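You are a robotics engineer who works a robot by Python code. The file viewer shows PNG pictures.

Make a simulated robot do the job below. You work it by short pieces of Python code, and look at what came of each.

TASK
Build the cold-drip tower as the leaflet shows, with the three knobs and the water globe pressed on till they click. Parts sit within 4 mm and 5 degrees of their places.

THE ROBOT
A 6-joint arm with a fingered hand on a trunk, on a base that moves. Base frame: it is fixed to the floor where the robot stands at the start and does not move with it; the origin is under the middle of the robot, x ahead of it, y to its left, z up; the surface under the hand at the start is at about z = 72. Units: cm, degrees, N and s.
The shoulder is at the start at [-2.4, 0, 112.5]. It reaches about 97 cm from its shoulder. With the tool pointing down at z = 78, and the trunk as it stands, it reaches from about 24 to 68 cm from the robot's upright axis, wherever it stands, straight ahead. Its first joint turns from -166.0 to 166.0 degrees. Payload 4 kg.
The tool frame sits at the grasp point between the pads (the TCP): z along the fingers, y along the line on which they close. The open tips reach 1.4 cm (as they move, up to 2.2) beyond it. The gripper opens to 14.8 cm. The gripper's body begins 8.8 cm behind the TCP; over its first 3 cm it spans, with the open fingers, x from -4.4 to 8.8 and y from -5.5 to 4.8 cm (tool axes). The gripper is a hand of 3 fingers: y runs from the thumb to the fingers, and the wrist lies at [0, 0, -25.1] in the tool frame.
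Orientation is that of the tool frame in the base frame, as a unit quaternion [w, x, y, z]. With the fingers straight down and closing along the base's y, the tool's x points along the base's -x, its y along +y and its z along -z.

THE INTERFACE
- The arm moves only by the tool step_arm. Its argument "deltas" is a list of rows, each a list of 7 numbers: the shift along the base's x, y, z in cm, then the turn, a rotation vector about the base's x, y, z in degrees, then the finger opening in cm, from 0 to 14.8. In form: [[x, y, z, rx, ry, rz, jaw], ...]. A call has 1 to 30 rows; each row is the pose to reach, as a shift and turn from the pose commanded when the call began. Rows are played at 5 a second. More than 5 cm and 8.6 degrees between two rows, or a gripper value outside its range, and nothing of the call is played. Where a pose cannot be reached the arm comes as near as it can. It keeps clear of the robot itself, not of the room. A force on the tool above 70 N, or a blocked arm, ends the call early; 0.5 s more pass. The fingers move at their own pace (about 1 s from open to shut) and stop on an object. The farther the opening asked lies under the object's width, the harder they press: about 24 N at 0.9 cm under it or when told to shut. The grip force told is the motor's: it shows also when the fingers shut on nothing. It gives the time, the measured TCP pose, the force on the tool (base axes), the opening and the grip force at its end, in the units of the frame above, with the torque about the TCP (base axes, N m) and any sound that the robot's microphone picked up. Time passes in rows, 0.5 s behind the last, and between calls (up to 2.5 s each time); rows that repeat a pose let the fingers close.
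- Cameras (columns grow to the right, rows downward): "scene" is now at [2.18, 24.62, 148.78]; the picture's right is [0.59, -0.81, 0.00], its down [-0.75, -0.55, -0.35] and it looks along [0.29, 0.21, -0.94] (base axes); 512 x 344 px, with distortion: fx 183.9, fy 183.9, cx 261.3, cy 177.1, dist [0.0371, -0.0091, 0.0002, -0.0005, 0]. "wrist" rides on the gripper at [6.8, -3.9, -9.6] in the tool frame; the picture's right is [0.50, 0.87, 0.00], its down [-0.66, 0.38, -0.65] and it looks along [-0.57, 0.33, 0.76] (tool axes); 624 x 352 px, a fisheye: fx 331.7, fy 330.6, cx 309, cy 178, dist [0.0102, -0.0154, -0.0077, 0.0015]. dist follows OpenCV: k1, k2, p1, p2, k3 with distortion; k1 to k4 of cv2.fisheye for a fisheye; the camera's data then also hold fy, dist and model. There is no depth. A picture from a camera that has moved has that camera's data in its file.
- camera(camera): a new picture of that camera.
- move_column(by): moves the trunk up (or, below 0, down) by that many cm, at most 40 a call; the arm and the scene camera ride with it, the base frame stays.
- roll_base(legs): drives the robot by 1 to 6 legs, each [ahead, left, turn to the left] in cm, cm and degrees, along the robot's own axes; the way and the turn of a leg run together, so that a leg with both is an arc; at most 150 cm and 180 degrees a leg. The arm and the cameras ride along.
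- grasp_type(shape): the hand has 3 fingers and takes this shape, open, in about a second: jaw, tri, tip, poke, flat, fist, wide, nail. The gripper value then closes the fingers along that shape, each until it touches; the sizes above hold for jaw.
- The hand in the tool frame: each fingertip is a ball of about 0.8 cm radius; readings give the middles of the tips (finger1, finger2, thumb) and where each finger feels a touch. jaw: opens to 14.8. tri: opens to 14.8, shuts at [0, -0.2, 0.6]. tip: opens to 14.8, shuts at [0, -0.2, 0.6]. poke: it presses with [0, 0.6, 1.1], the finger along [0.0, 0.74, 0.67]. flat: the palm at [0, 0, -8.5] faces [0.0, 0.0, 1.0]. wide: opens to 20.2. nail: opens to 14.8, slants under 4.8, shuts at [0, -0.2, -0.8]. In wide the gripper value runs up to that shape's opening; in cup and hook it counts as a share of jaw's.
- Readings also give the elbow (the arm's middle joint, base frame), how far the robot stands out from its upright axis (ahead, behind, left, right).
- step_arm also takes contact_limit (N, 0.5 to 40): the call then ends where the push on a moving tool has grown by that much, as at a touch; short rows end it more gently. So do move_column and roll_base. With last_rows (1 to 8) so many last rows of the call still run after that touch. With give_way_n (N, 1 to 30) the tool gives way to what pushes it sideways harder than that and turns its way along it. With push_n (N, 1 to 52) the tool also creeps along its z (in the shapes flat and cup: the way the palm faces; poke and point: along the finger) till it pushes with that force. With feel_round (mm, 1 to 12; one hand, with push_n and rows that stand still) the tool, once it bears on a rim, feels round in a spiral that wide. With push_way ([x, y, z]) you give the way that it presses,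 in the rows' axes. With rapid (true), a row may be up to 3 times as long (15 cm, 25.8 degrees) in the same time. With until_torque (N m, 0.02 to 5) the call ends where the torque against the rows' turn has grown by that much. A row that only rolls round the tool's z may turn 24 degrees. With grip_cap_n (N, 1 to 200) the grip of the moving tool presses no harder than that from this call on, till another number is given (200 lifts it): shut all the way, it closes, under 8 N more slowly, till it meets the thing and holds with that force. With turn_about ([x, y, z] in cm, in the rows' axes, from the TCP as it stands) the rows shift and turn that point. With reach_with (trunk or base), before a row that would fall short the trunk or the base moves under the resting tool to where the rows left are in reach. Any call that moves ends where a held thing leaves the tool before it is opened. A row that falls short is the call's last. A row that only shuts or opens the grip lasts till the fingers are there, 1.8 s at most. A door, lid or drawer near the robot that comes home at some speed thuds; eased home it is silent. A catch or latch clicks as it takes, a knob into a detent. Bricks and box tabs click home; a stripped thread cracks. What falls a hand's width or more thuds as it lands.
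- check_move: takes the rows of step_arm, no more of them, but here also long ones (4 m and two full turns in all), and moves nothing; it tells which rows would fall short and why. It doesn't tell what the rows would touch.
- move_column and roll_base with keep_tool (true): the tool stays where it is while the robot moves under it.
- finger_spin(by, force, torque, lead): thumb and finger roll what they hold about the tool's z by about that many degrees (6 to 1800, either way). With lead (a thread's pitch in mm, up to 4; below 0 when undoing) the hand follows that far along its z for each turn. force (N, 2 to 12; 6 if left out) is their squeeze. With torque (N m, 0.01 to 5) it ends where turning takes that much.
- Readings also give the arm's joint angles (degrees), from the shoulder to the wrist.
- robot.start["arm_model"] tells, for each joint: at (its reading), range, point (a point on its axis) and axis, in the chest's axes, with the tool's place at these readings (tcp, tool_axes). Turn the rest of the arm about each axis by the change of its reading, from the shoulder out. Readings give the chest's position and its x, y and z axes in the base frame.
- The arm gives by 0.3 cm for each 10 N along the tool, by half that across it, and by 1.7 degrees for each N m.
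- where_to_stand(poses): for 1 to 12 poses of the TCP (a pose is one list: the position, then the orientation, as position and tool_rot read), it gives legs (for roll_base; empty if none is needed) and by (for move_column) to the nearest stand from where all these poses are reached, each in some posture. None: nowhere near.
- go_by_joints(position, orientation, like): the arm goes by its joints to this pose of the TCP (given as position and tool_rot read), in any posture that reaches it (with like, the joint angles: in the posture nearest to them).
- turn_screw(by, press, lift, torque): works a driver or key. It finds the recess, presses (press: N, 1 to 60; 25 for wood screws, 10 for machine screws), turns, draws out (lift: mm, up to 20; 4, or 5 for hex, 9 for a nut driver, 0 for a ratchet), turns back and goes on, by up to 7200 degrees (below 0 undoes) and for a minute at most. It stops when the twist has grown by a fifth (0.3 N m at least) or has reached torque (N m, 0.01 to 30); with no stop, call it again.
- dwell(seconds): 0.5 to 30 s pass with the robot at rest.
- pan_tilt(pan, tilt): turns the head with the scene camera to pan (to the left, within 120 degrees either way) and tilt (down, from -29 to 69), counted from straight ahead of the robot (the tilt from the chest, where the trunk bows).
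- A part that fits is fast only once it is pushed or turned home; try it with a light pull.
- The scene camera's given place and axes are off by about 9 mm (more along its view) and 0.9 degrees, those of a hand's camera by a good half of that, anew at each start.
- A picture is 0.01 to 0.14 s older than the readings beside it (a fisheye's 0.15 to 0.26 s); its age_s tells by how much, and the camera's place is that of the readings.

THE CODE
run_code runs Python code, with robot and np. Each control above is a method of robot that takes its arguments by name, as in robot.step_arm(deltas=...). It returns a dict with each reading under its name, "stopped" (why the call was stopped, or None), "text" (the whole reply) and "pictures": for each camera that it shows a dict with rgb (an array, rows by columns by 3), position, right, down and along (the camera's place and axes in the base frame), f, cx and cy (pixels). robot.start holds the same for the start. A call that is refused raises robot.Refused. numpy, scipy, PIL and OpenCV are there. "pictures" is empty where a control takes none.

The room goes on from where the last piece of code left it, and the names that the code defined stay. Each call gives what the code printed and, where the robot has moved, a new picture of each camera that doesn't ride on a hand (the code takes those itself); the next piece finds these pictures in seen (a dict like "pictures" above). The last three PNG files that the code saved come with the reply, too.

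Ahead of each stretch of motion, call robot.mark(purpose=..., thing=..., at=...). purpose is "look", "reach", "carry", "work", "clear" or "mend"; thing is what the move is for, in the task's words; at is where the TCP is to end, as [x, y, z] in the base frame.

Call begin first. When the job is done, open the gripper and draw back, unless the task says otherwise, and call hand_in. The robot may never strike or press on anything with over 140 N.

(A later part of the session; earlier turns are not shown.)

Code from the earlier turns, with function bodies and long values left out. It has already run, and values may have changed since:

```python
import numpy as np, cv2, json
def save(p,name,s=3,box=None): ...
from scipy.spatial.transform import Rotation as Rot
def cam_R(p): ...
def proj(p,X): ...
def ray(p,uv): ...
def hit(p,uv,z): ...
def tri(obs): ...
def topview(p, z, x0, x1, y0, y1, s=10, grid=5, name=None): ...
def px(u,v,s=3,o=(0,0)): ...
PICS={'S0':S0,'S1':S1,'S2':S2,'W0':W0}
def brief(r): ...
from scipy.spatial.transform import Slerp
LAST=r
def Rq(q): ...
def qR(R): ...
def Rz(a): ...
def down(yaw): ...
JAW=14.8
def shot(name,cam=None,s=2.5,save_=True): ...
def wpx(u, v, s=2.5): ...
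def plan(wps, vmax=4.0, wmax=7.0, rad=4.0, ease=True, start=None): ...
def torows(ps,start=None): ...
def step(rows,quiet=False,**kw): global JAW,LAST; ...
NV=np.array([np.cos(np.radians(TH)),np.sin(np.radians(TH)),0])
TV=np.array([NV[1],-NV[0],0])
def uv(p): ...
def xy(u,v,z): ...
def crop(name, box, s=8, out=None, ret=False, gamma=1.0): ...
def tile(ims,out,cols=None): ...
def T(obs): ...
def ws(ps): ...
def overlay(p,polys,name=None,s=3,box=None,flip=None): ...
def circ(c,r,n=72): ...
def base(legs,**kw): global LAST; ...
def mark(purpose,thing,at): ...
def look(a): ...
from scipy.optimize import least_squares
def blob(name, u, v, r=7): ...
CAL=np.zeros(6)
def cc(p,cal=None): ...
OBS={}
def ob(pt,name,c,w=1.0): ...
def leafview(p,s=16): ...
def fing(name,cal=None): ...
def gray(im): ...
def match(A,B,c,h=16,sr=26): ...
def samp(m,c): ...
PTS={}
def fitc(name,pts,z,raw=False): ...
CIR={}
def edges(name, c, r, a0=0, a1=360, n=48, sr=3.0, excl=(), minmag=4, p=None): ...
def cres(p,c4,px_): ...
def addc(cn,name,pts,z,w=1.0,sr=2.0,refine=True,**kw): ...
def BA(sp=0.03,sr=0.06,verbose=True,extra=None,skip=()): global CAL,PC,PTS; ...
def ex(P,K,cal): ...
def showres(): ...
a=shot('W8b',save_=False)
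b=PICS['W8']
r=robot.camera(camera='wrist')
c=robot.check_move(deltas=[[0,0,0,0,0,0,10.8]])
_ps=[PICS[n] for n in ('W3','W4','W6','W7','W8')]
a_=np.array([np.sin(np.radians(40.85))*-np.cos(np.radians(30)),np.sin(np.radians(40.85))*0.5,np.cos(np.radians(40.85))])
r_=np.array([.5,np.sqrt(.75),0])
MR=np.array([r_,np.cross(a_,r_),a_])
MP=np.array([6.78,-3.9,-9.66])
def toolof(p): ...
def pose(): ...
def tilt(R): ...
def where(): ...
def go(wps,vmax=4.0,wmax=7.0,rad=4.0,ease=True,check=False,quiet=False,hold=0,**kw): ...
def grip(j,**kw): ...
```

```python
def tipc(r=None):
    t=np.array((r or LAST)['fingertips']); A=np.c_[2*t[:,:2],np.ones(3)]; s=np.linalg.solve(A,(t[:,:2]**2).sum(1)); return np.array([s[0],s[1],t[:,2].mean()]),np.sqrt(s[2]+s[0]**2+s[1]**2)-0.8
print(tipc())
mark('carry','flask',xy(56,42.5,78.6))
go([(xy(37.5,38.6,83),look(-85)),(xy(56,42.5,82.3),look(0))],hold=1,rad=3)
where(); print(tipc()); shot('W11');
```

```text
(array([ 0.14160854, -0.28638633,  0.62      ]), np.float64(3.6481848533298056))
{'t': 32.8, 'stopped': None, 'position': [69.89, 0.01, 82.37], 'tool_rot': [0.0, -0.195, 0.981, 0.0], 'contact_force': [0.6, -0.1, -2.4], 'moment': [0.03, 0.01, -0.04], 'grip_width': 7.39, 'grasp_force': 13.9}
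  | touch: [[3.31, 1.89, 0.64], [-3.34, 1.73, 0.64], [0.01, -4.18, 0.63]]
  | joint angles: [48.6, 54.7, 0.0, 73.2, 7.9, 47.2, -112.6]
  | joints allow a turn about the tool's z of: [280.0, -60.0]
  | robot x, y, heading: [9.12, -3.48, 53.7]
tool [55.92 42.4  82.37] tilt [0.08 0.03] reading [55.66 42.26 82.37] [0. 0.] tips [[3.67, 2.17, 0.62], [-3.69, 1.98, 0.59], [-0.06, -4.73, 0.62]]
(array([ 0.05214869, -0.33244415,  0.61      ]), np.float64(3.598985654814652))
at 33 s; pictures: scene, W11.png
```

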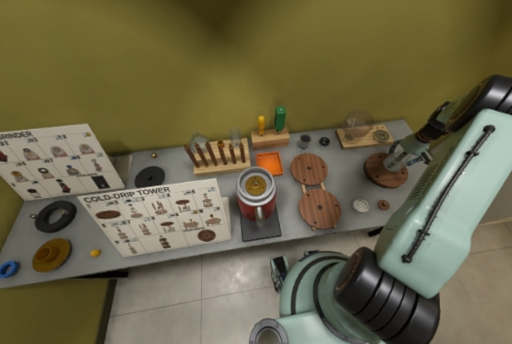

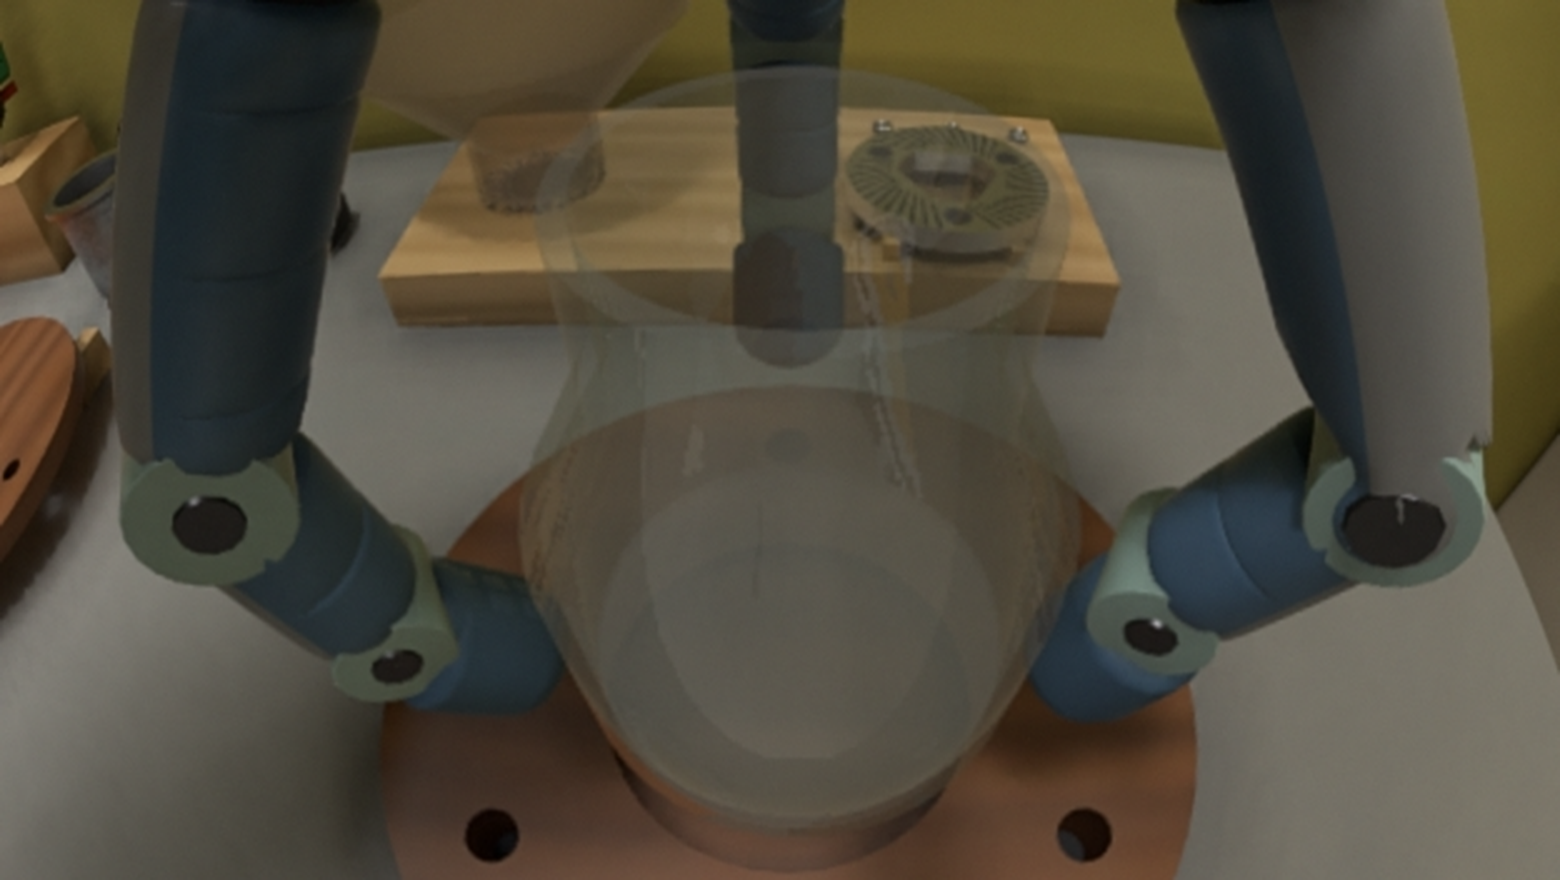

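```python
SIG={n:(0.15,0.4) for n in ('W2','W3','W4','W5','W6','W7','W8','W9')}; SIG['W2']=(0.4,1.0); SIG['W5']=(0.3,0.5)
import inspect
def BA(sp=0.04,sr=0.08,verbose=True,extra=None,skip=(),calsig=(.5,.5,.5,.6,.6,.6)):
    global CAL,PTS,PC
    pts=[k for k in OBS if len(OBS[k])>=2 and k not in skip]; cs=[k for k in CIR if k not in skip]
    views=sorted({n for k in pts for n in OBS[k]}|{n for k in cs for n in CIR[k]['obs']},key=lambda n:(len(n),n))
    X0=np.array([PTS[k] if k in PTS else tri([(cc(n),c) for n,(c,w) in OBS[k].items()])[0] for k in pts])
    idx={n:[(i,OBS[k][n]) for i,k in enumerate(pts) if n in OBS[k]] for n in views}
    I={n:np.array([i for i,_ in idx[n]],int) for n in views}; C={n:np.array([o[0] for _,o in idx[n]]).reshape(-1,2) for n in views}; Wt={n:np.array([o[1] for _,o in idx[n]])[:,None] for n in views}
    nv=len(views); o1=6+6*nv; o2=o1+3*len(pts)
    sg=np.array([[SIG.get(n,(sp,sr))[0]]*3+[SIG.get(n,(sp,sr))[1]]*3 for n in views])
    def res(x,raw=False):
        cal=x[:6]; pv=x[6:o1].reshape(nv,6); X=x[o1:o2].reshape(-1,3); K=x[o2:].reshape(-1,4); out=[];rw={}
        for j,n in enumerate(views):
            p=cc(n,cal+pv[j]); rr=[]
            if len(I[n]):
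                e=proj(p,X[I[n]])-C[n]; rr.append(e.ravel()); out.append((e*Wt[n]*1.5).ravel())
            for i,k in enumerate(cs):
                if n in CIR[k]['obs']:
                    e,w=CIR[k]['obs'][n]; e=cres(p,K[i],e); rr.append(e); out.append(e*w*1.5*min(1,np.sqrt(14/len(e))))
            rw[n]=np.concatenate(rr)
        if raw: return rw
        out.append(cal/np.array(calsig)); out.append((pv/sg).ravel())
        if extra: out.append(np.array(extra(dict(zip(pts,X)),dict(zip(cs,K)),cal),float))
        return np.concatenate(out)
    x0=np.concatenate([CAL,np.array([PC.get(n,np.zeros(6)) for n in views]).ravel(),X0.ravel(),*[CIR[k]['x'] for k in cs]])
    s=least_squares(res,x0,loss='soft_l1',f_scale=1.5,max_nfev=20)
    CAL=s.x[:6].copy(); PTS=dict(zip(pts,s.x[o1:o2].reshape(-1,3))); PC=dict(zip(views,s.x[6:o1].reshape(nv,6)))
    for k,x in zip(cs,s.x[o2:].reshape(-1,4)): CIR[k]['x']=x
    cov=np.linalg.pinv(s.jac.T@s.jac); sd=np.sqrt(np.diag(cov))
    print('CAL',np.round(CAL,3),'+-',np.round(sd[:6],3),'cost',round(s.cost,1))
    rw=res(s.x,True)
    if verbose:
        for n in views: print(n,len(rw[n]),'rms',np.round(np.sqrt((rw[n]**2).mean()),2),np.round(PC[n],2))
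        for i,k in enumerate(cs): print(k,uv(CIR[k]['x'][:3]),round(CIR[k]['x'][3],2),'+-',np.round(sd[o2+4*i:o2+4*i+4],2))
def hole(name,u,v,z,r=0.55,sr=3.0,**kw):
    # centre (raw px) of a round hole, by its rim
    p=cc(name); c=hit(p,wpx(u,v),z)
    for it in range(3):
        e=edges(name,c,r,sr=sr if it==0 else 1.5,n=32,**kw)
        s=least_squares(lambda x:cres(p,np.array([x[0],x[1],z,x[2]]),e),[c[0],c[1],r],loss='soft_l1',f_scale=0.2); c=np.array([s.x[0],s.x[1],z]); r=s.x[2]
    print('hole',name,uv(c),round(r,3),len(e),np.round(np.abs(s.fun).mean(),2)); return proj(p,c)[0]
ob('bF','W11',hole('W11',492,835,75.2),2); ob('bR','W11',hole('W11',1084,835,75.2),2); ob('bB','W11',hole('W11',787,443,75.2,minmag=1),1)
ob('bB','W10',blob('W10',468,71,10),1.5)
for pt,l in {'hb1':[('W11',380,276),('W10',46,396)],'hb2':[('W11',398,324),('W10',93,455)],'hb4':[('W11',1120,286)],'hb5':[('W11',1104,335),('W10',416,38)]}.items():
    for n,u,v in l: ob(pt,n,wpx(u,v),0.8)
addc('base','W11',[(381,760),(395,878),(450,548),(500,490),(787,385),(1075,490),(1110,535),(1196,760),(1183,878)],75.2,n=72,excl=[(100,400,445,720),(430,555,570,720),(1115,400,1500,690),(1020,560,1200,725)])
addc('base','W10',[(390,125),(420,65),(500,15),(900,8),(960,72),(900,155),(700,206),(600,209),(450,184)],75.2,excl=[(720,0,850,330)])
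addc('rec','W11',[(616,760),(660,820),(720,857),(787,870),(860,856),(920,817),(960,760),(787,544)],75.2,a0=110,a1=250)
addc('rec','W10',[(552,72),(580,43),(650,20),(720,14),(580,98),(620,104)],75.2,a0=-10,a1=80,excl=[(720,0,850,330)],refine=False)
addc('rec','W8',[(586,280),(610,238),(680,214),(730,216),(610,320),(680,337)],75.2,refine=False)
del CIR['frim']
def ex(P,K,cal):
    o=[(P[k][2]-K['far'][2])/0.03 for k in('fA','fB','fC')]+[(P[k][2]-K['base'][2])/0.03 for k in('bB','bF','bR')]+[(K['rec'][2]-K['base'][2])/0.03]
    o+=list((np.mean([P[k] for k in('fA','fB','fC')],0)[:2]-K['far'][:2])/0.04)+list((np.mean([P[k] for k in('bB','bF','bR')],0)[:2]-K['base'][:2])/0.04)
    for tr in (('fA','fB','fC'),('bB','bF','bR')):
        d=[np.linalg.norm(P[tr[i]]-P[tr[i-1]]) for i in range(3)]; o+=[(d[0]-d[1])/0.03,(d[1]-d[2])/0.03]
    o+=[(np.linalg.norm(P['fA']-P['fB'])-np.linalg.norm(P['bB']-P['bF']))/0.03]
    o+=[(np.mean([P[k][2] for k in('tb5','tb6','rk1','hb2','hb5')])-72)/0.5,(P['hb2'][2]-P['hb5'][2])/0.05,(P['hb1'][2]-P['hb4'][2])/0.05]
    return o
BA(extra=ex)
for k in ('bB','bF','bR','hb1','hb2','hb4','hb5','fA','fB','fC','fun','basket'): print(k,uv(PTS[k]))
```

```text
hole W11 [49.38 38.99 75.2 ] 0.604 32 0.06
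hole W11 [61.91 38.94 75.2 ] 0.612 32 0.07
hole W11 [55.7  49.85 75.2 ] 0.626 32 0.21
base W11 [55.68 42.62 75.2 ] 9.54 30 0.27
base W10 [56.25 42.67 75.2 ] 9.61 28 0.27
rec W11 [55.65 42.52 75.2 ] 4.01 35 0.17
CAL [ 0.016  0.47   0.365  0.219 -0.377 -0.278] +- [0.097 0.304 0.341 0.118 0.214 0.234] cost 28.2
W2 26 rms 0.05 [-0.11  0.01 -0.26  0.39  0.92 -0.32]
W3 26 rms 0.14 [-0.06 -0.01 -0.07 -0.02  0.16  0.23]
W4 26 rms 0.11 [ 0.1   0.01  0.06  0.05 -0.14 -0.12]
W5 48 rms 0.19 [-0.05  0.07 -0.12 -0.01  0.04  0.21]
W6 88 rms 0.32 [ 0.07  0.07  0.05  0.16 -0.25  0.03]
W7 114 rms 0.3 [ 0.01  0.04 -0.05  0.11 -0.32  0.27]
W8 92 rms 0.29 [-0.    0.11  0.14 -0.02  0.03 -0.04]
W10 42 rms 0.3 [-0.   -0.01 -0.01  0.01 -0.   -0.  ]
W11 79 rms 0.2 [-0.   -0.01  0.01 -0.02  0.01 -0.02]
base [55.8  42.41 75.01] 9.47 +- [0.09 0.08 0.45 0.04]
far [19.37 48.69 75.24] 8.97 +- [0.11 0.13 0.46 0.05]
lid [46.99 26.   73.71] 2.38 +- [0.14 0.13 0.48 0.02]
rec [55.8  42.37 75.02] 4.0 +- [0.09 0.08 0.45 0.02]
bB [55.86 49.58 75.01]
bF [49.56 38.87 75.  ]
bR [61.99 38.78 75.01]
hb1 [40.67 58.15 74.84]
hb2 [40.72 58.07 72.42]
hb4 [67.58 56.93 74.84]
hb5 [67.6  56.99 72.41]
fA [16.12 55.07 75.24]
fB [15.47 42.66 75.24]
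fC [26.54 48.32 75.24]
fun [33.24 65.22 73.26]
basket [21.38 64.11 78.37]
at 33 s; pictures: none, as the robot has not moved
```

```python
p,R=toolof('W11')
print('by tips',uv(p+R.apply([0.08,-0.31,0.6])))
for z in (86.8,87.2,87.6):
    c,r=fitc('W11',[(533,215),(580,120),(700,75),(800,66),(920,80),(1030,130),(1070,215),(1000,315),(900,347),(720,345),(600,305)],z); print('rim',uv(c),round(r,2))
for z in (78.0,78.3,78.6):
    c,r=fitc('W10',[(600,735),(680,800),(800,832),(920,800),(1000,730)],z-6.25); print('bot W10',uv(c),round(r,2))
    c,r=fitc('W11',[(603,650),(640,540),(720,485),(800,468),(900,485),(975,560),(998,650),(960,745),(880,800),(800,815),(700,795),(635,740)],z+0.3); print('inner bottom',uv(c),round(r,2))
print(uv(toolof('W10')[0]))
crop('W11',(480,40,1130,880),4,'a.png',gamma=0.8);
```

```text
by tips [56.15 42.17 81.77]
rim [56.04 44.05 86.8 ] 3.33
rim [56.03 43.38 87.2 ] 3.08
rim [56.01 42.7  87.6 ] 2.82
bot W10 [37.73 38.33 71.75] 4.61
inner bottom [56.07 42.48 78.3 ] 3.73
bot W10 [37.56 38.33 72.05] 4.51
inner bottom [56.07 42.32 78.6 ] 3.65
bot W10 [37.39 38.33 72.35] 4.41
inner bottom [56.06 42.16 78.9 ] 3.57
[36.96 38.42 76.12]
at 33 s; pictures: a.png
```

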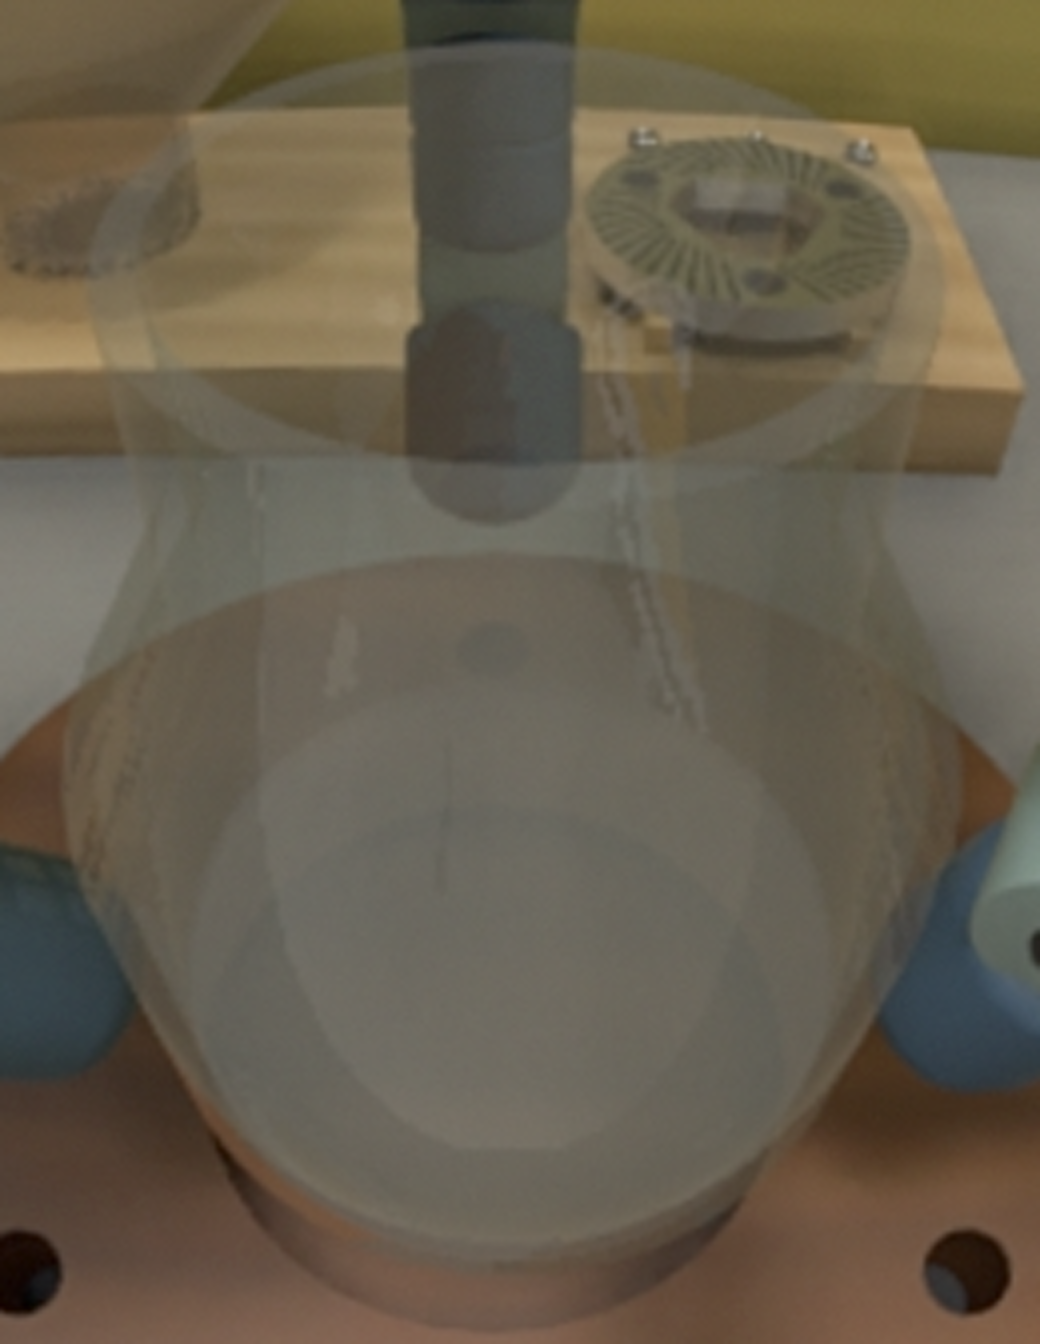

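```python
def lower(tgt,zfast,zend,slow=0.2,limit=5,R=None,fast=0.5,jaw=None,**kw):
    # sideways correction in the first rows, then straight down till touch
    st=pose(); p0,R0=st; R=R or R0; tgt=np.array(tgt,float); zs=[]; z=p0[2]
    n=int(np.ceil(max(0,z-zfast)/fast))
    zs=list(np.linspace(z,zfast,n+1)[1:]) if n else [z]
    z=zs[-1]; m=int(np.ceil((z-zend)/slow)); zs+=list(np.linspace(z,zend,m+1)[1:])
    k=max(1,min(3,n)); sl=Slerp([0,1],Rot.concatenate([R0,R])); ps=[]
    for i,z in enumerate(zs):
        f=min(1,(i+1)/k); q=p0+(tgt-p0)*f; q[2]=z; ps.append((q,sl(f),JAW if jaw is None else jaw))
    assert len(ps)<=30,len(ps)
    r=step(torows(ps,st),contact_limit=limit,**kw); return r
p,R=pose()
lower(p+xy(-0.28,0.2,0),80,77.6,slow=0.2,limit=5,R=look(0)); where(); shot('W12');
```

```text
{'t': 36.7, 'stopped': "stopped in row 17: the force on the tool changed by as much as was asked; the commanded pose now lies on the row's line, as far along as the tool got", 'position': [70.05, 0.28, 78.11], 'tool_rot': [0.0, -0.199, 0.98, 0.0], 'contact_force': [0.9, 0.1, 0.5], 'moment': [-0.03, 0.06, 0.0], 'grip_width': 7.43, 'grasp_force': 14.0}
  | touch: [[3.33, 1.79, 0.63], [-3.35, 1.71, 0.53], [-0.01, -4.32, 0.57]]
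  | joint angles: [47.9, 59.4, 0.0, 71.3, 8.0, 44.6, -112.8]
  | joints allow a turn about the tool's z of: [280.0, -60.0]
  | robot x, y, heading: [9.12, -3.48, 53.7]
  | stopped in row 17: the force on the tool changed by as much as was asked; the commanded pose now lies on the row's line, as far along as the tool got
tool [55.72 42.66 78.12] tilt [-0.06 -0.04] reading [55.63 42.58 78.11] [0. 0.] tips [[3.71, 2.07, 0.62], [-3.56, 2.01, 0.49], [0.07, -4.81, 0.56]]
at 37 s; pictures: scene, W12.png
```

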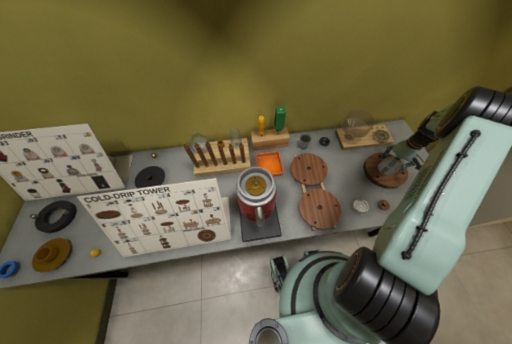

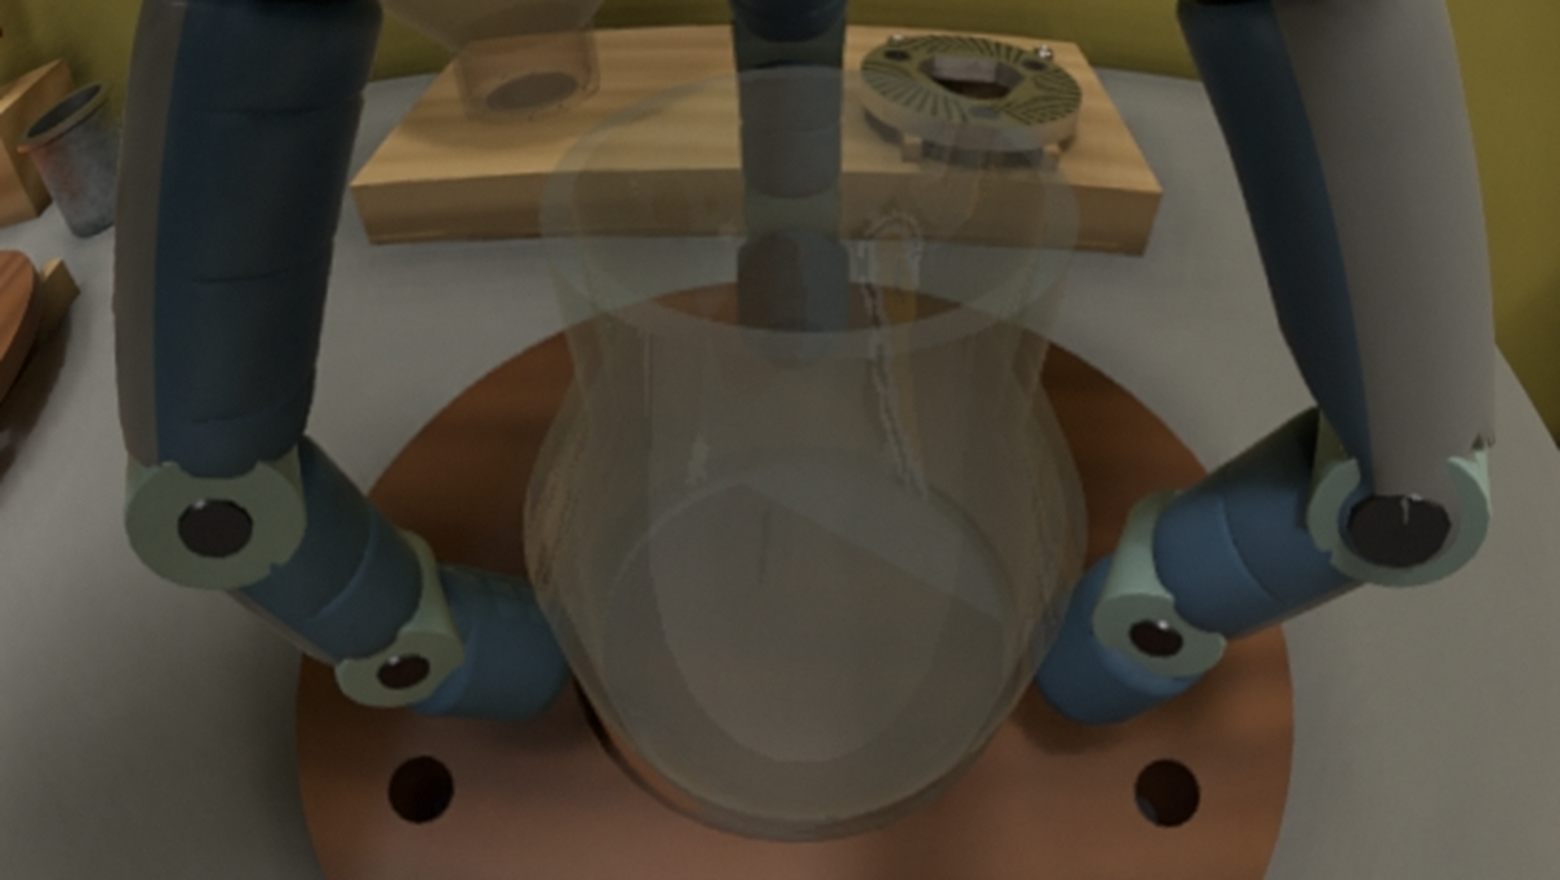

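```python
ob('bF','W12',hole('W12',421,790,75.0),2); ob('bR','W12',hole('W12',1167,793,75.0),2)
for pt,l in {'hb1':[('W12',351,186)],'hb2':[('W12',370,242)],'hb4':[('W12',1162,192)],'hb5':[('W12',1144,254)]}.items():
    for n,u,v in l: ob(pt,n,wpx(u,v),0.8)
addc('base','W12',[(296,720),(320,878),(372,495),(560,335),(790,281),(1050,340),(1205,470),(1294,720),(1272,878)],75.0,n=72,excl=[(100,400,360,680),(1210,400,1500,640),(720,0,850,380)])
print(tipc()); p,R=toolof('W12'); print(uv(p+R.apply(tipc()[0])))
c,r=fitc('W12',[(607,650),(645,540),(725,480),(805,461),(905,480),(985,560),(1005,650),(965,750),(885,807),(805,822),(705,800),(640,745)],74.7); print('inner bottom',uv(c),round(r,2))
c,r=fitc('W12',[(540,215),(587,120),(707,75),(808,66),(928,80),(1038,130),(1080,215),(1008,320),(908,352),(728,350),(608,310)],83.6); print('rim',uv(c),round(r,2))
overlay(cc('W12'),[(circ(xy(55.8,42.4,75),4),(255,0,0)),(circ(xy(55.8,42.4,74.4),3.75),(0,255,0))],'a.png',5,(480,400,1130,880));
```

```text
hole W12 [49.55 38.8  75.  ] 0.601 32 0.07
hole W12 [61.86 38.72 75.  ] 0.601 32 0.04
base W12 [55.73 42.33 75.  ] 9.37 34 0.14
(array([ 0.09530659, -0.42048198,  0.55666667]), np.float64(3.589590972968977))
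[56.04 42.37 77.57]
inner bottom [55.97 42.4  74.7 ] 3.64
rim [55.9  42.52 83.6 ] 2.68
at 37 s; pictures: a.png
```

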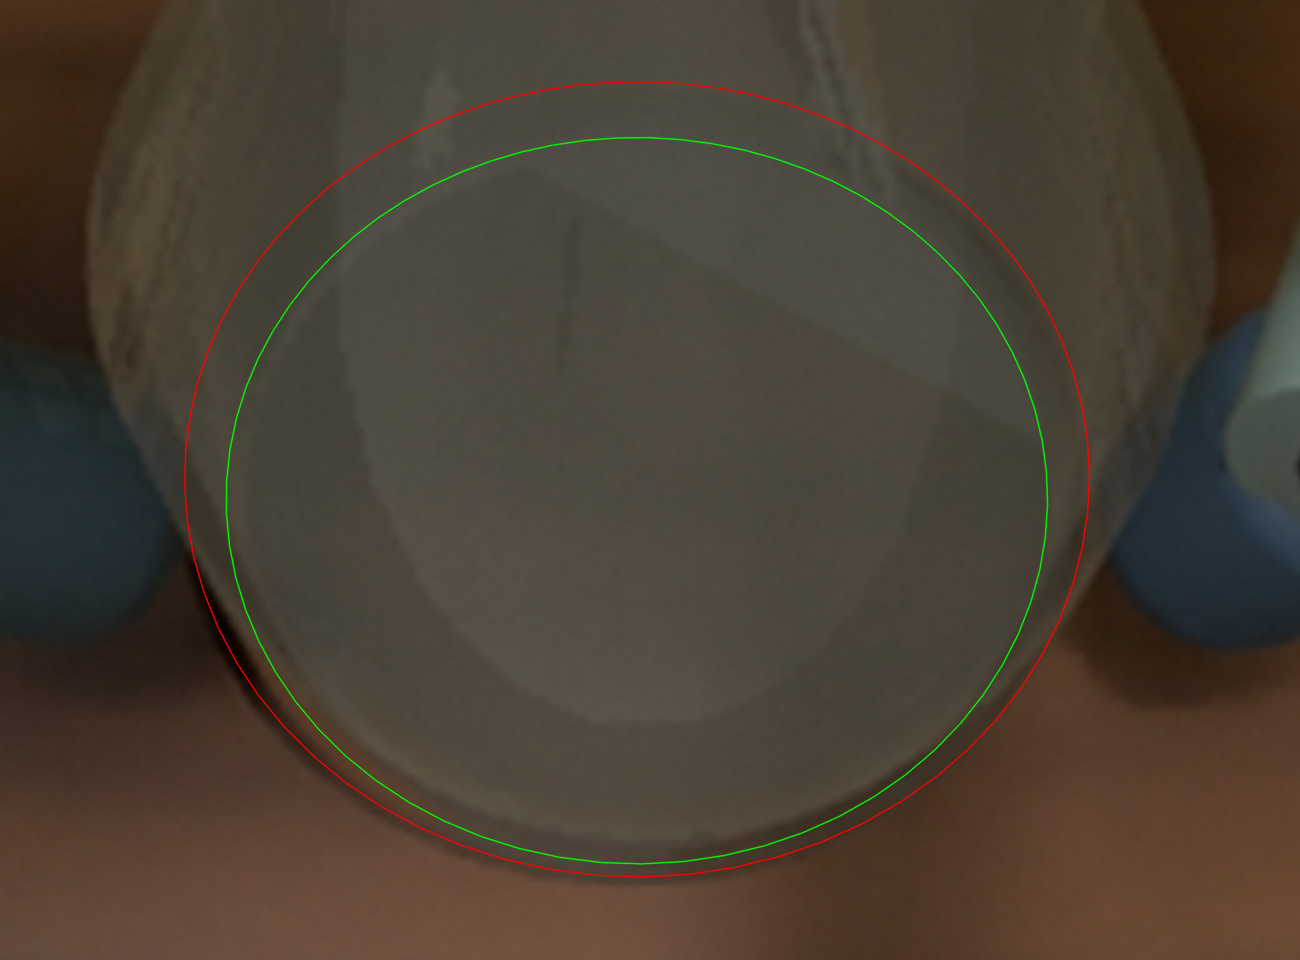

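```python
def intool(name,u,v,az,off):
    p=cc(name); P,R=toolof(name); o=R.inv().apply(p['position']-P); d=R.inv().apply(ray(p,wpx(u,v))[0])
    e=np.array([np.cos(np.radians(az)),np.sin(np.radians(az)),0]); n=np.array([-e[1],e[0],0]); n*=np.sign(n@o)
    t=(off-o@n)/(d@n); X=o+t*d; return np.round([X@e,X[2]],2)
for n,pts in [('W7',[(162,524),(238,714),(1402,528),(1340,716),(78,510),(270,803)]),('W9',[(143,523),(298,691),(1440,527),(1237,672),(58,510),(390,758)]),('W10',[(210,525),(397,666),(1395,530),(1150,636),(120,515),(500,716)])]:
    print(n,PICS[n]['r']['grip_width'],[intool(n,u,v,30 if u<787 else -90,1.1) for u,v in pts])
hc=hit(cc('W7'),wpx(583,275),74.85); print('hopper axis',uv(hc))
for z in (86,88,90,92):
    c,r=fitc('W7',[(420,120),(450,80),(510,52),(590,38),(650,48),(677,80)],z); print(uv(c),r)
for n,q in [('W6',(760,313)),('W6',(1110,319)),('W5',(1300,499)),('W7',(280,392)),('W7',(460,283)),('W7',(880,80))]: print('table back edge',uv(hit(cc(n),wpx(*q),72.4)))
tile([crop('W7',(330,335,480,470),10),crop('W6',(960,330,1110,465),10),crop('W8',(0,680,150,860),8),crop('W6',(790,295,940,440),10)],'a.png',2)
```

```text
W7 14.77 [array([ 6.58, -5.18]), array([ 7.6 , -2.24]), array([ 6.46, -4.96]), array([ 7.59, -2.04]), array([ 7.15, -5.71]), array([ 8.54, -0.06])]
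W9 10.61 [array([ 6.72, -5.28]), array([ 6.8, -2.2]), array([ 6.76, -5.15]), array([ 6.17, -2.05]), array([ 7.31, -5.81]), array([6.66, 0.05])]
W10 7.36 [array([ 6.22, -4.93]), array([ 5.67, -1.88]), array([ 6.42, -4.91]), array([ 5.07, -2.03]), array([ 6.85, -5.46]), array([5.06, 0.2 ])]
hopper axis [46.13 63.79 74.85]
[47.43 66.25 86.  ] 7.1541124096368485
[45.36 62.2  88.  ] 6.396483712770581
[43.29 58.15 90.  ] 5.638855015903453
[41.22 54.09 92.  ] 4.881226319036998
table back edge [14.69 73.3  72.4 ]
table back edge [42.01 73.04 72.4 ]
table back edge [32.33 73.23 72.4 ]
table back edge [27.44 72.9  72.4 ]
table back edge [41.41 72.61 72.4 ]
table back edge [83.   71.65 72.4 ]
at 37 s; pictures: a.png
```

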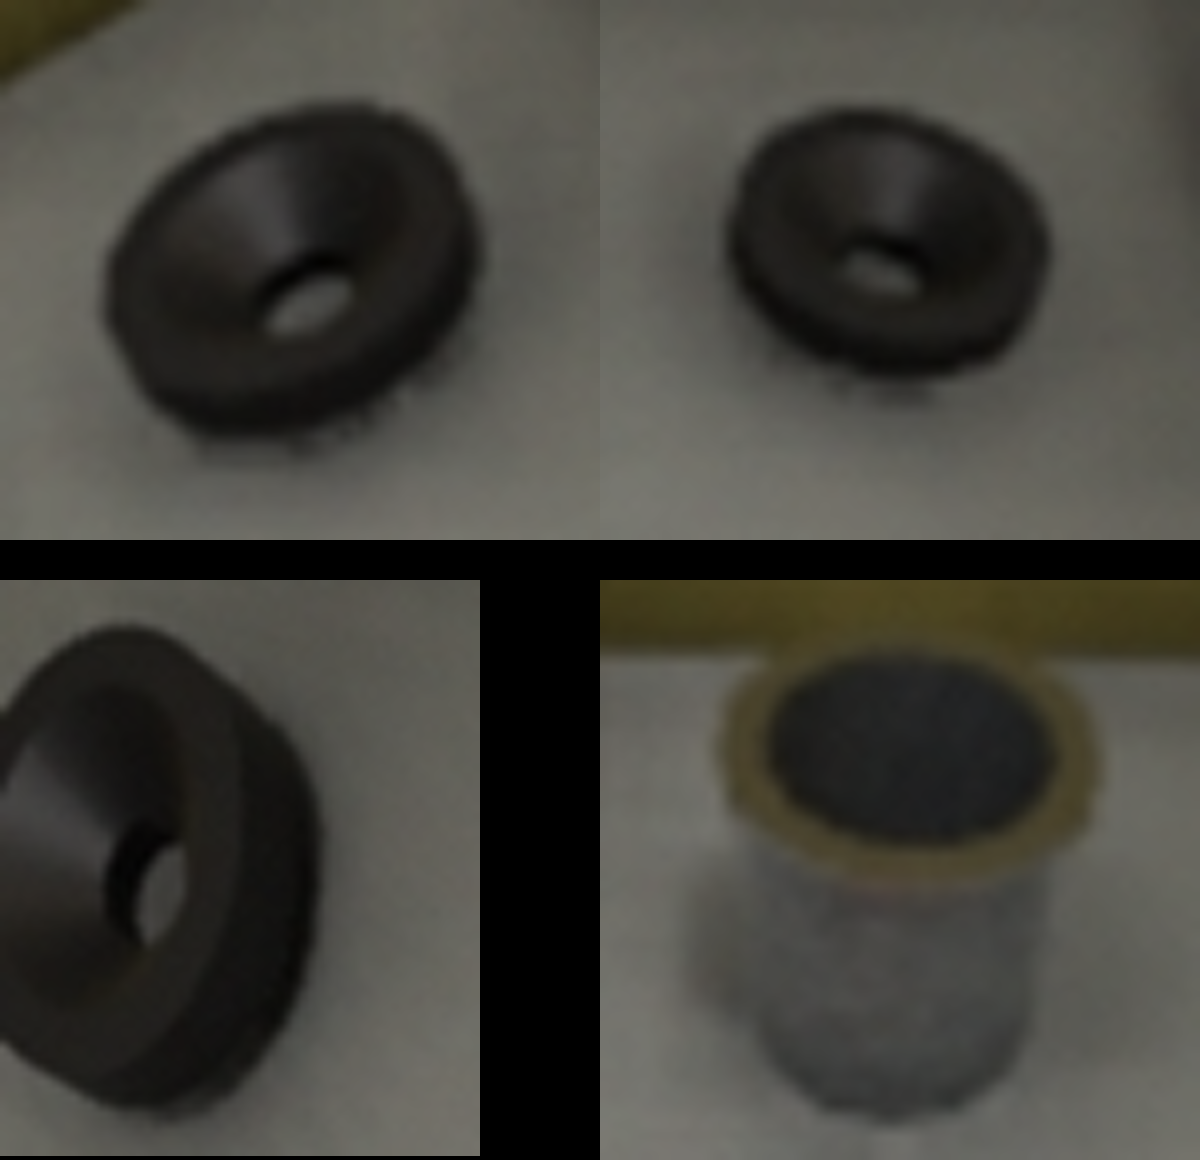

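```python
p,R=pose()
mark('clear','flask',xy(55.7,42.6,88))
grip(9.8,quiet=True)
go([(p+[0,0,10.5],R,9.8)],hold=1,quiet=True); shot('W13')
mark('reach','funnel',xy(33.2,64.5,74.4))
go([(xy(34,56,92),look(-28),8.5),(xy(33.0,64.3,90),look(-30),8),(xy(33.0,64.3,82),look(-30),7.8)],hold=1,rad=3); where(); shot('W14');
```

```text
{'t': 42.0, 'stopped': None, 'position': [65.21, 31.16, 81.85], 'tool_rot': [-0.004, 0.065, 0.998, 0.001], 'contact_force': [-0.4, -0.6, 1.8], 'moment': [0.04, 0.0, 0.0], 'grip_width': 7.77, 'grasp_force': 0.0}
  | joint angles: [21.2, 62.6, 0.0, 52.2, 3.5, 58.5, -51.9]
  | joints allow a turn about the tool's z of: [220.0, -120.0]
  | robot x, y, heading: [9.12, -3.48, 53.7]
tool [33.11 64.21 82.01] tilt [-0.39 -0.21] reading [33.1  64.25 81.85] [-0.45 -0.16] tips [[4.02, 2.45, 0.6], [-3.93, 2.29, 0.61], [0.03, -4.64, 0.59]]
at 42 s; pictures: scene, W13.png, W14.png
```

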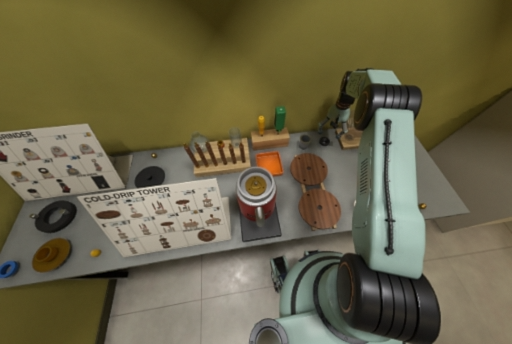

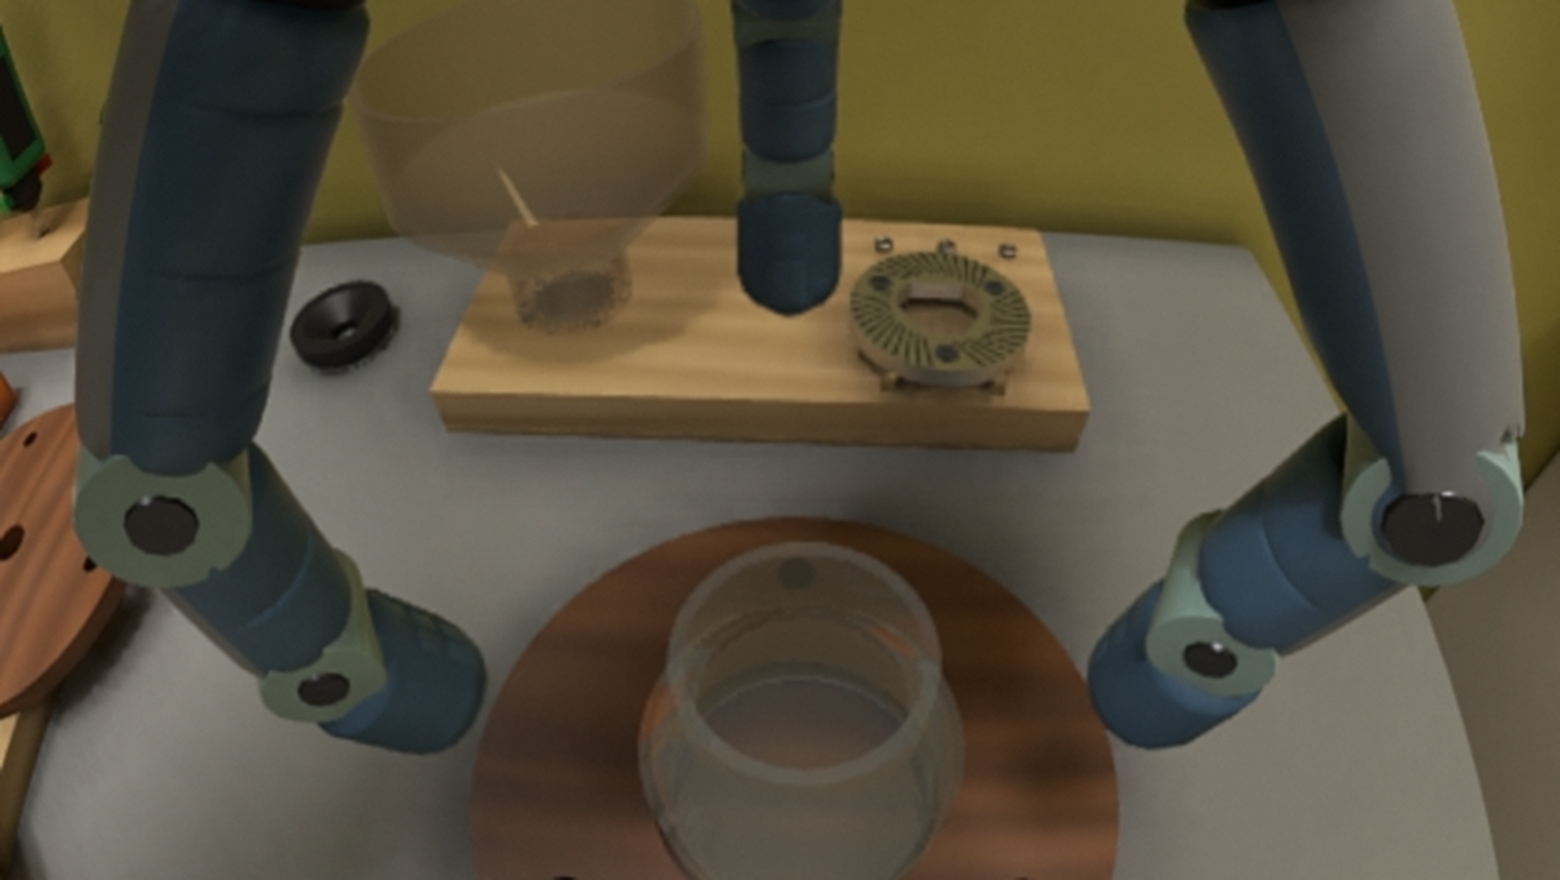

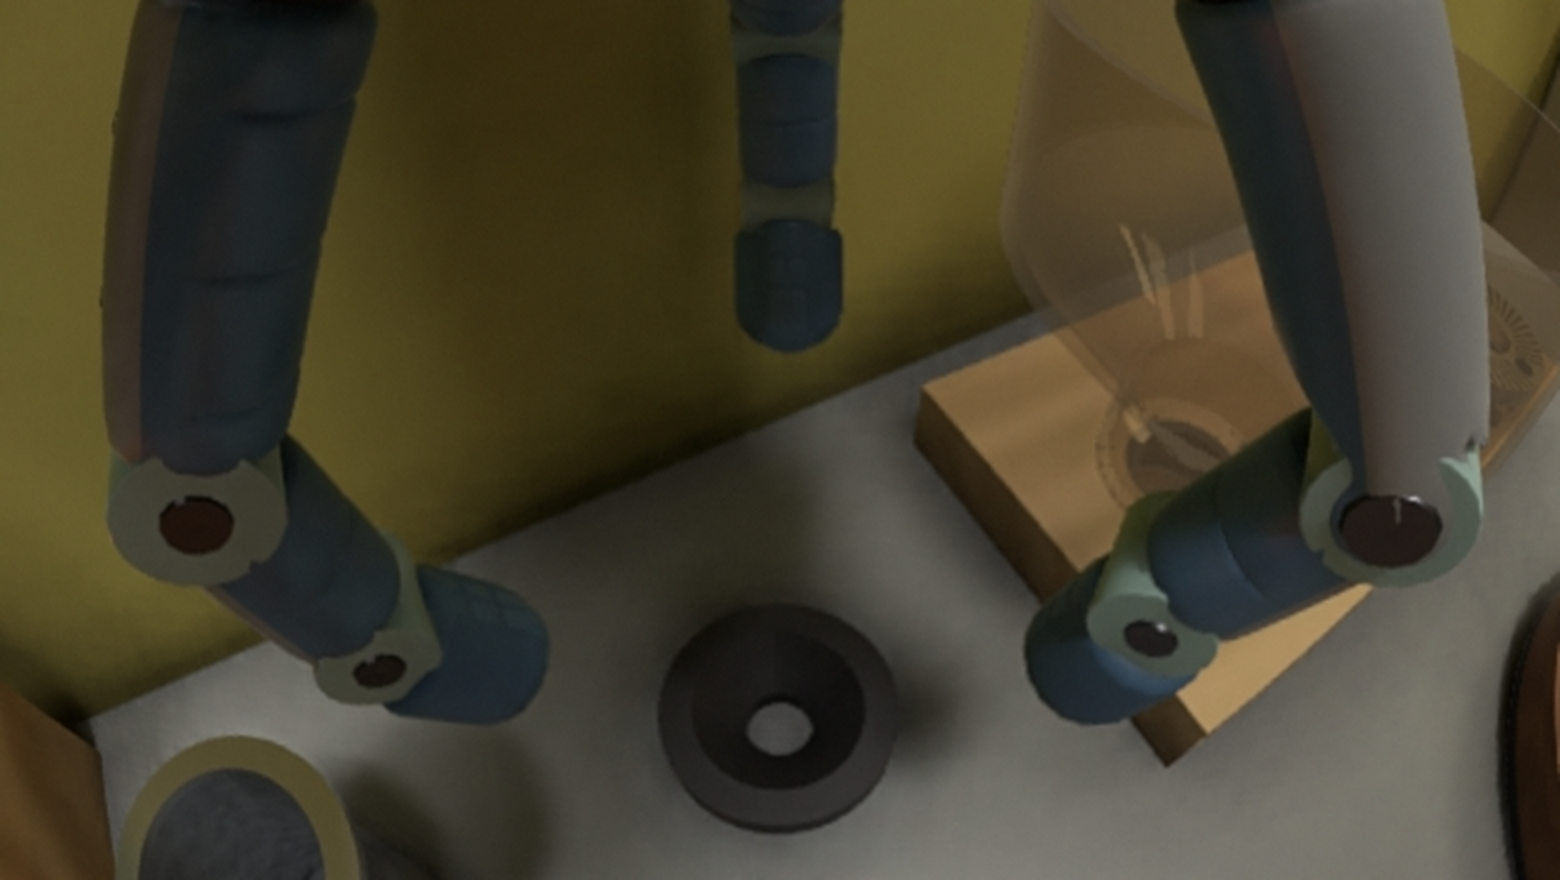

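```python
for pt,l in {'hb1':[('W13',430,391),('W14',1207,737)],'hb2':[('W13',447,431),('W14',1169,767)],'hb4':[('W13',1090,411)],'hb5':[('W13',1076,451)],'hb3':[('W14',921,386)]}.items():
    for n,u,v in l: ob(pt,n,wpx(u,v),0.8)
ob('bB','W13',hole('W13',796,573,74.9,minmag=1),1)
ob('fA','W13',blob('W13',30,439,6),1.0)
addc('base','W13',[(470,810),(510,650),(620,560),(795,516),(970,560),(1080,660),(1119,810)],74.9,n=72,a0=-110,a1=110,excl=[(1070,600,1200,760),(400,600,500,760)])
addc('frim','W13',[(667,660),(700,578),(803,541),(905,575),(942,660),(905,750),(803,786),(705,752)],83.7)
addc('frim','W12',[(540,215),(587,120),(707,75),(808,66),(928,80),(1038,130),(1080,215),(1008,320),(908,352),(728,350),(608,310)],83.6,minmag=1.5,w=0.4,excl=[(720,0,850,380)])
addc('fun','W14',[(658,715),(690,638),(778,603),(865,635),(900,715),(670,770),(888,770)],74.2,a0=-100,a1=100)
addc('fun','W13',[(290,332),(308,295),(360,281),(390,300),(370,335),(320,358)],74.2,a0=-100,a1=100)
addc('fun','W7',[(356,407),(375,373),(415,360),(448,385),(425,420),(385,431)],74.2,a0=-100,a1=100)
addc('fun','W6',[(992,385),(1005,364),(1030,357),(1060,368),(1071,392),(1035,410)],74.2,a0=-100,a1=100)
addc('bas','W14',[(115,878),(135,795),(180,748),(240,735),(310,762),(350,830),(360,878)],78.4,a0=-100,a1=100)
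addc('bas','W6',[(820,337),(840,313),(870,309),(900,320),(914,342),(900,362),(867,369),(835,360)],78.4,minmag=2)
addc('bas','W5',[(1184,530),(1195,508),(1222,500),(1255,520),(1265,548),(1252,570),(1225,575),(1195,558)],78.4,minmag=2)
for k in ('fun','basket','lidk'): OBS.pop(k,None)
BA(extra=ex)
for k in ('bB','bF','bR','hb1','hb2','hb4','hb5','fA','fB','fC'): print(k,uv(PTS[k]))
f=CIR['fun']['x']
tile([overlay(cc(n,CAL+PC[n]),[(circ(f[:3]+[0,0,dz],f[3]),col) for dz,col in[(0,(255,0,0)),(-0.8,(0,255,0))]],None,10,b) for n,b in[('W13',(270,255,420,390)),('W7',(330,335,480,470)),('W8',(0,680,150,860))]],'a.png')
```

```text
hole W13 [55.67 49.84 74.9 ] 0.63 32 0.22
base W13 [55.62 42.5  74.9 ] 9.63 59 0.19
frim W13 [55.8  42.57 83.7 ] 2.67 44 0.2
frim W12 [55.9  42.47 83.6 ] 2.64 28 0.4
fun W14 [32.68 64.25 74.2 ] 2.71 45 0.18
fun W13 [32.66 64.55 74.2 ] 2.78 48 0.08
fun W7 [33.19 63.97 74.2 ] 2.72 48 0.08
fun W6 [33.24 63.94 74.2 ] 2.73 48 0.09
bas W14 [21.14 63.98 78.4 ] 3.01 26 0.11
bas W6 [21.68 63.53 78.4 ] 2.76 23 0.58
bas W5 [21.17 63.98 78.4 ] 3.01 47 0.37
CAL [-0.163  0.197  0.662  0.243 -0.643  0.125] +- [0.069 0.282 0.326 0.095 0.129 0.11 ] cost 75.7
W2 26 rms 0.05 [-0.09  0.01 -0.38  0.19  1.02 -0.35]
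W3 26 rms 0.14 [-0.04 -0.05 -0.08 -0.13  0.14  0.19]
W4 26 rms 0.12 [ 0.08  0.02  0.1   0.07 -0.04 -0.14]
W5 93 rms 0.41 [-0.12  0.17 -0.19 -0.43 -0.12 -0.16]
W6 155 rms 0.51 [ 0.11 -0.07 -0.27  0.15 -0.34 -0.14]
W7 158 rms 0.27 [ 0.03  0.07 -0.16  0.   -0.26  0.18]
W8 90 rms 0.29 [-0.02  0.11  0.11 -0.   -0.01 -0.09]
W10 42 rms 0.32 [-0.01 -0.01 -0.01 -0.   -0.   -0.03]
W11 79 rms 0.21 [ 0.04 -0.   -0.    0.   -0.06 -0.04]
W12 74 rms 0.36 [ 0.01  0.1  -0.07  0.02 -0.01  0.01]
W13 163 rms 0.29 [-0.05 -0.09  0.1  -0.06  0.07  0.  ]
W14 77 rms 0.27 [-0.01  0.01  0.03  0.05  0.01  0.07]
base [55.86 42.45 74.55] 9.51 +- [0.06 0.06 0.43 0.02]
far [19.28 48.43 74.93] 8.97 +- [0.08 0.09 0.43 0.04]
lid [47.12 25.9  73.28] 2.39 +- [0.1  0.11 0.45 0.02]
rec [55.87 42.4  74.57] 4.02 +- [0.06 0.06 0.43 0.02]
frim [56.   42.46 83.33] 2.63 +- [0.07 0.07 0.43 0.01]
fun [32.83 64.2  73.75] 2.73 +- [0.07 0.06 0.43 0.02]
bas [21.23 63.94 77.86] 2.95 +- [0.07 0.09 0.43 0.03]
bB [55.85 49.63 74.56]
bF [49.63 38.83 74.54]
bR [62.11 38.85 74.55]
hb1 [40.52 58.05 74.42]
hb2 [40.57 58.03 71.98]
hb4 [67.57 57.12 74.43]
hb5 [67.6  57.15 71.96]
fA [15.97 54.8  74.93]
fB [15.41 42.36 74.93]
fC [26.46 48.1  74.93]
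at 42 s; pictures: a.png
```

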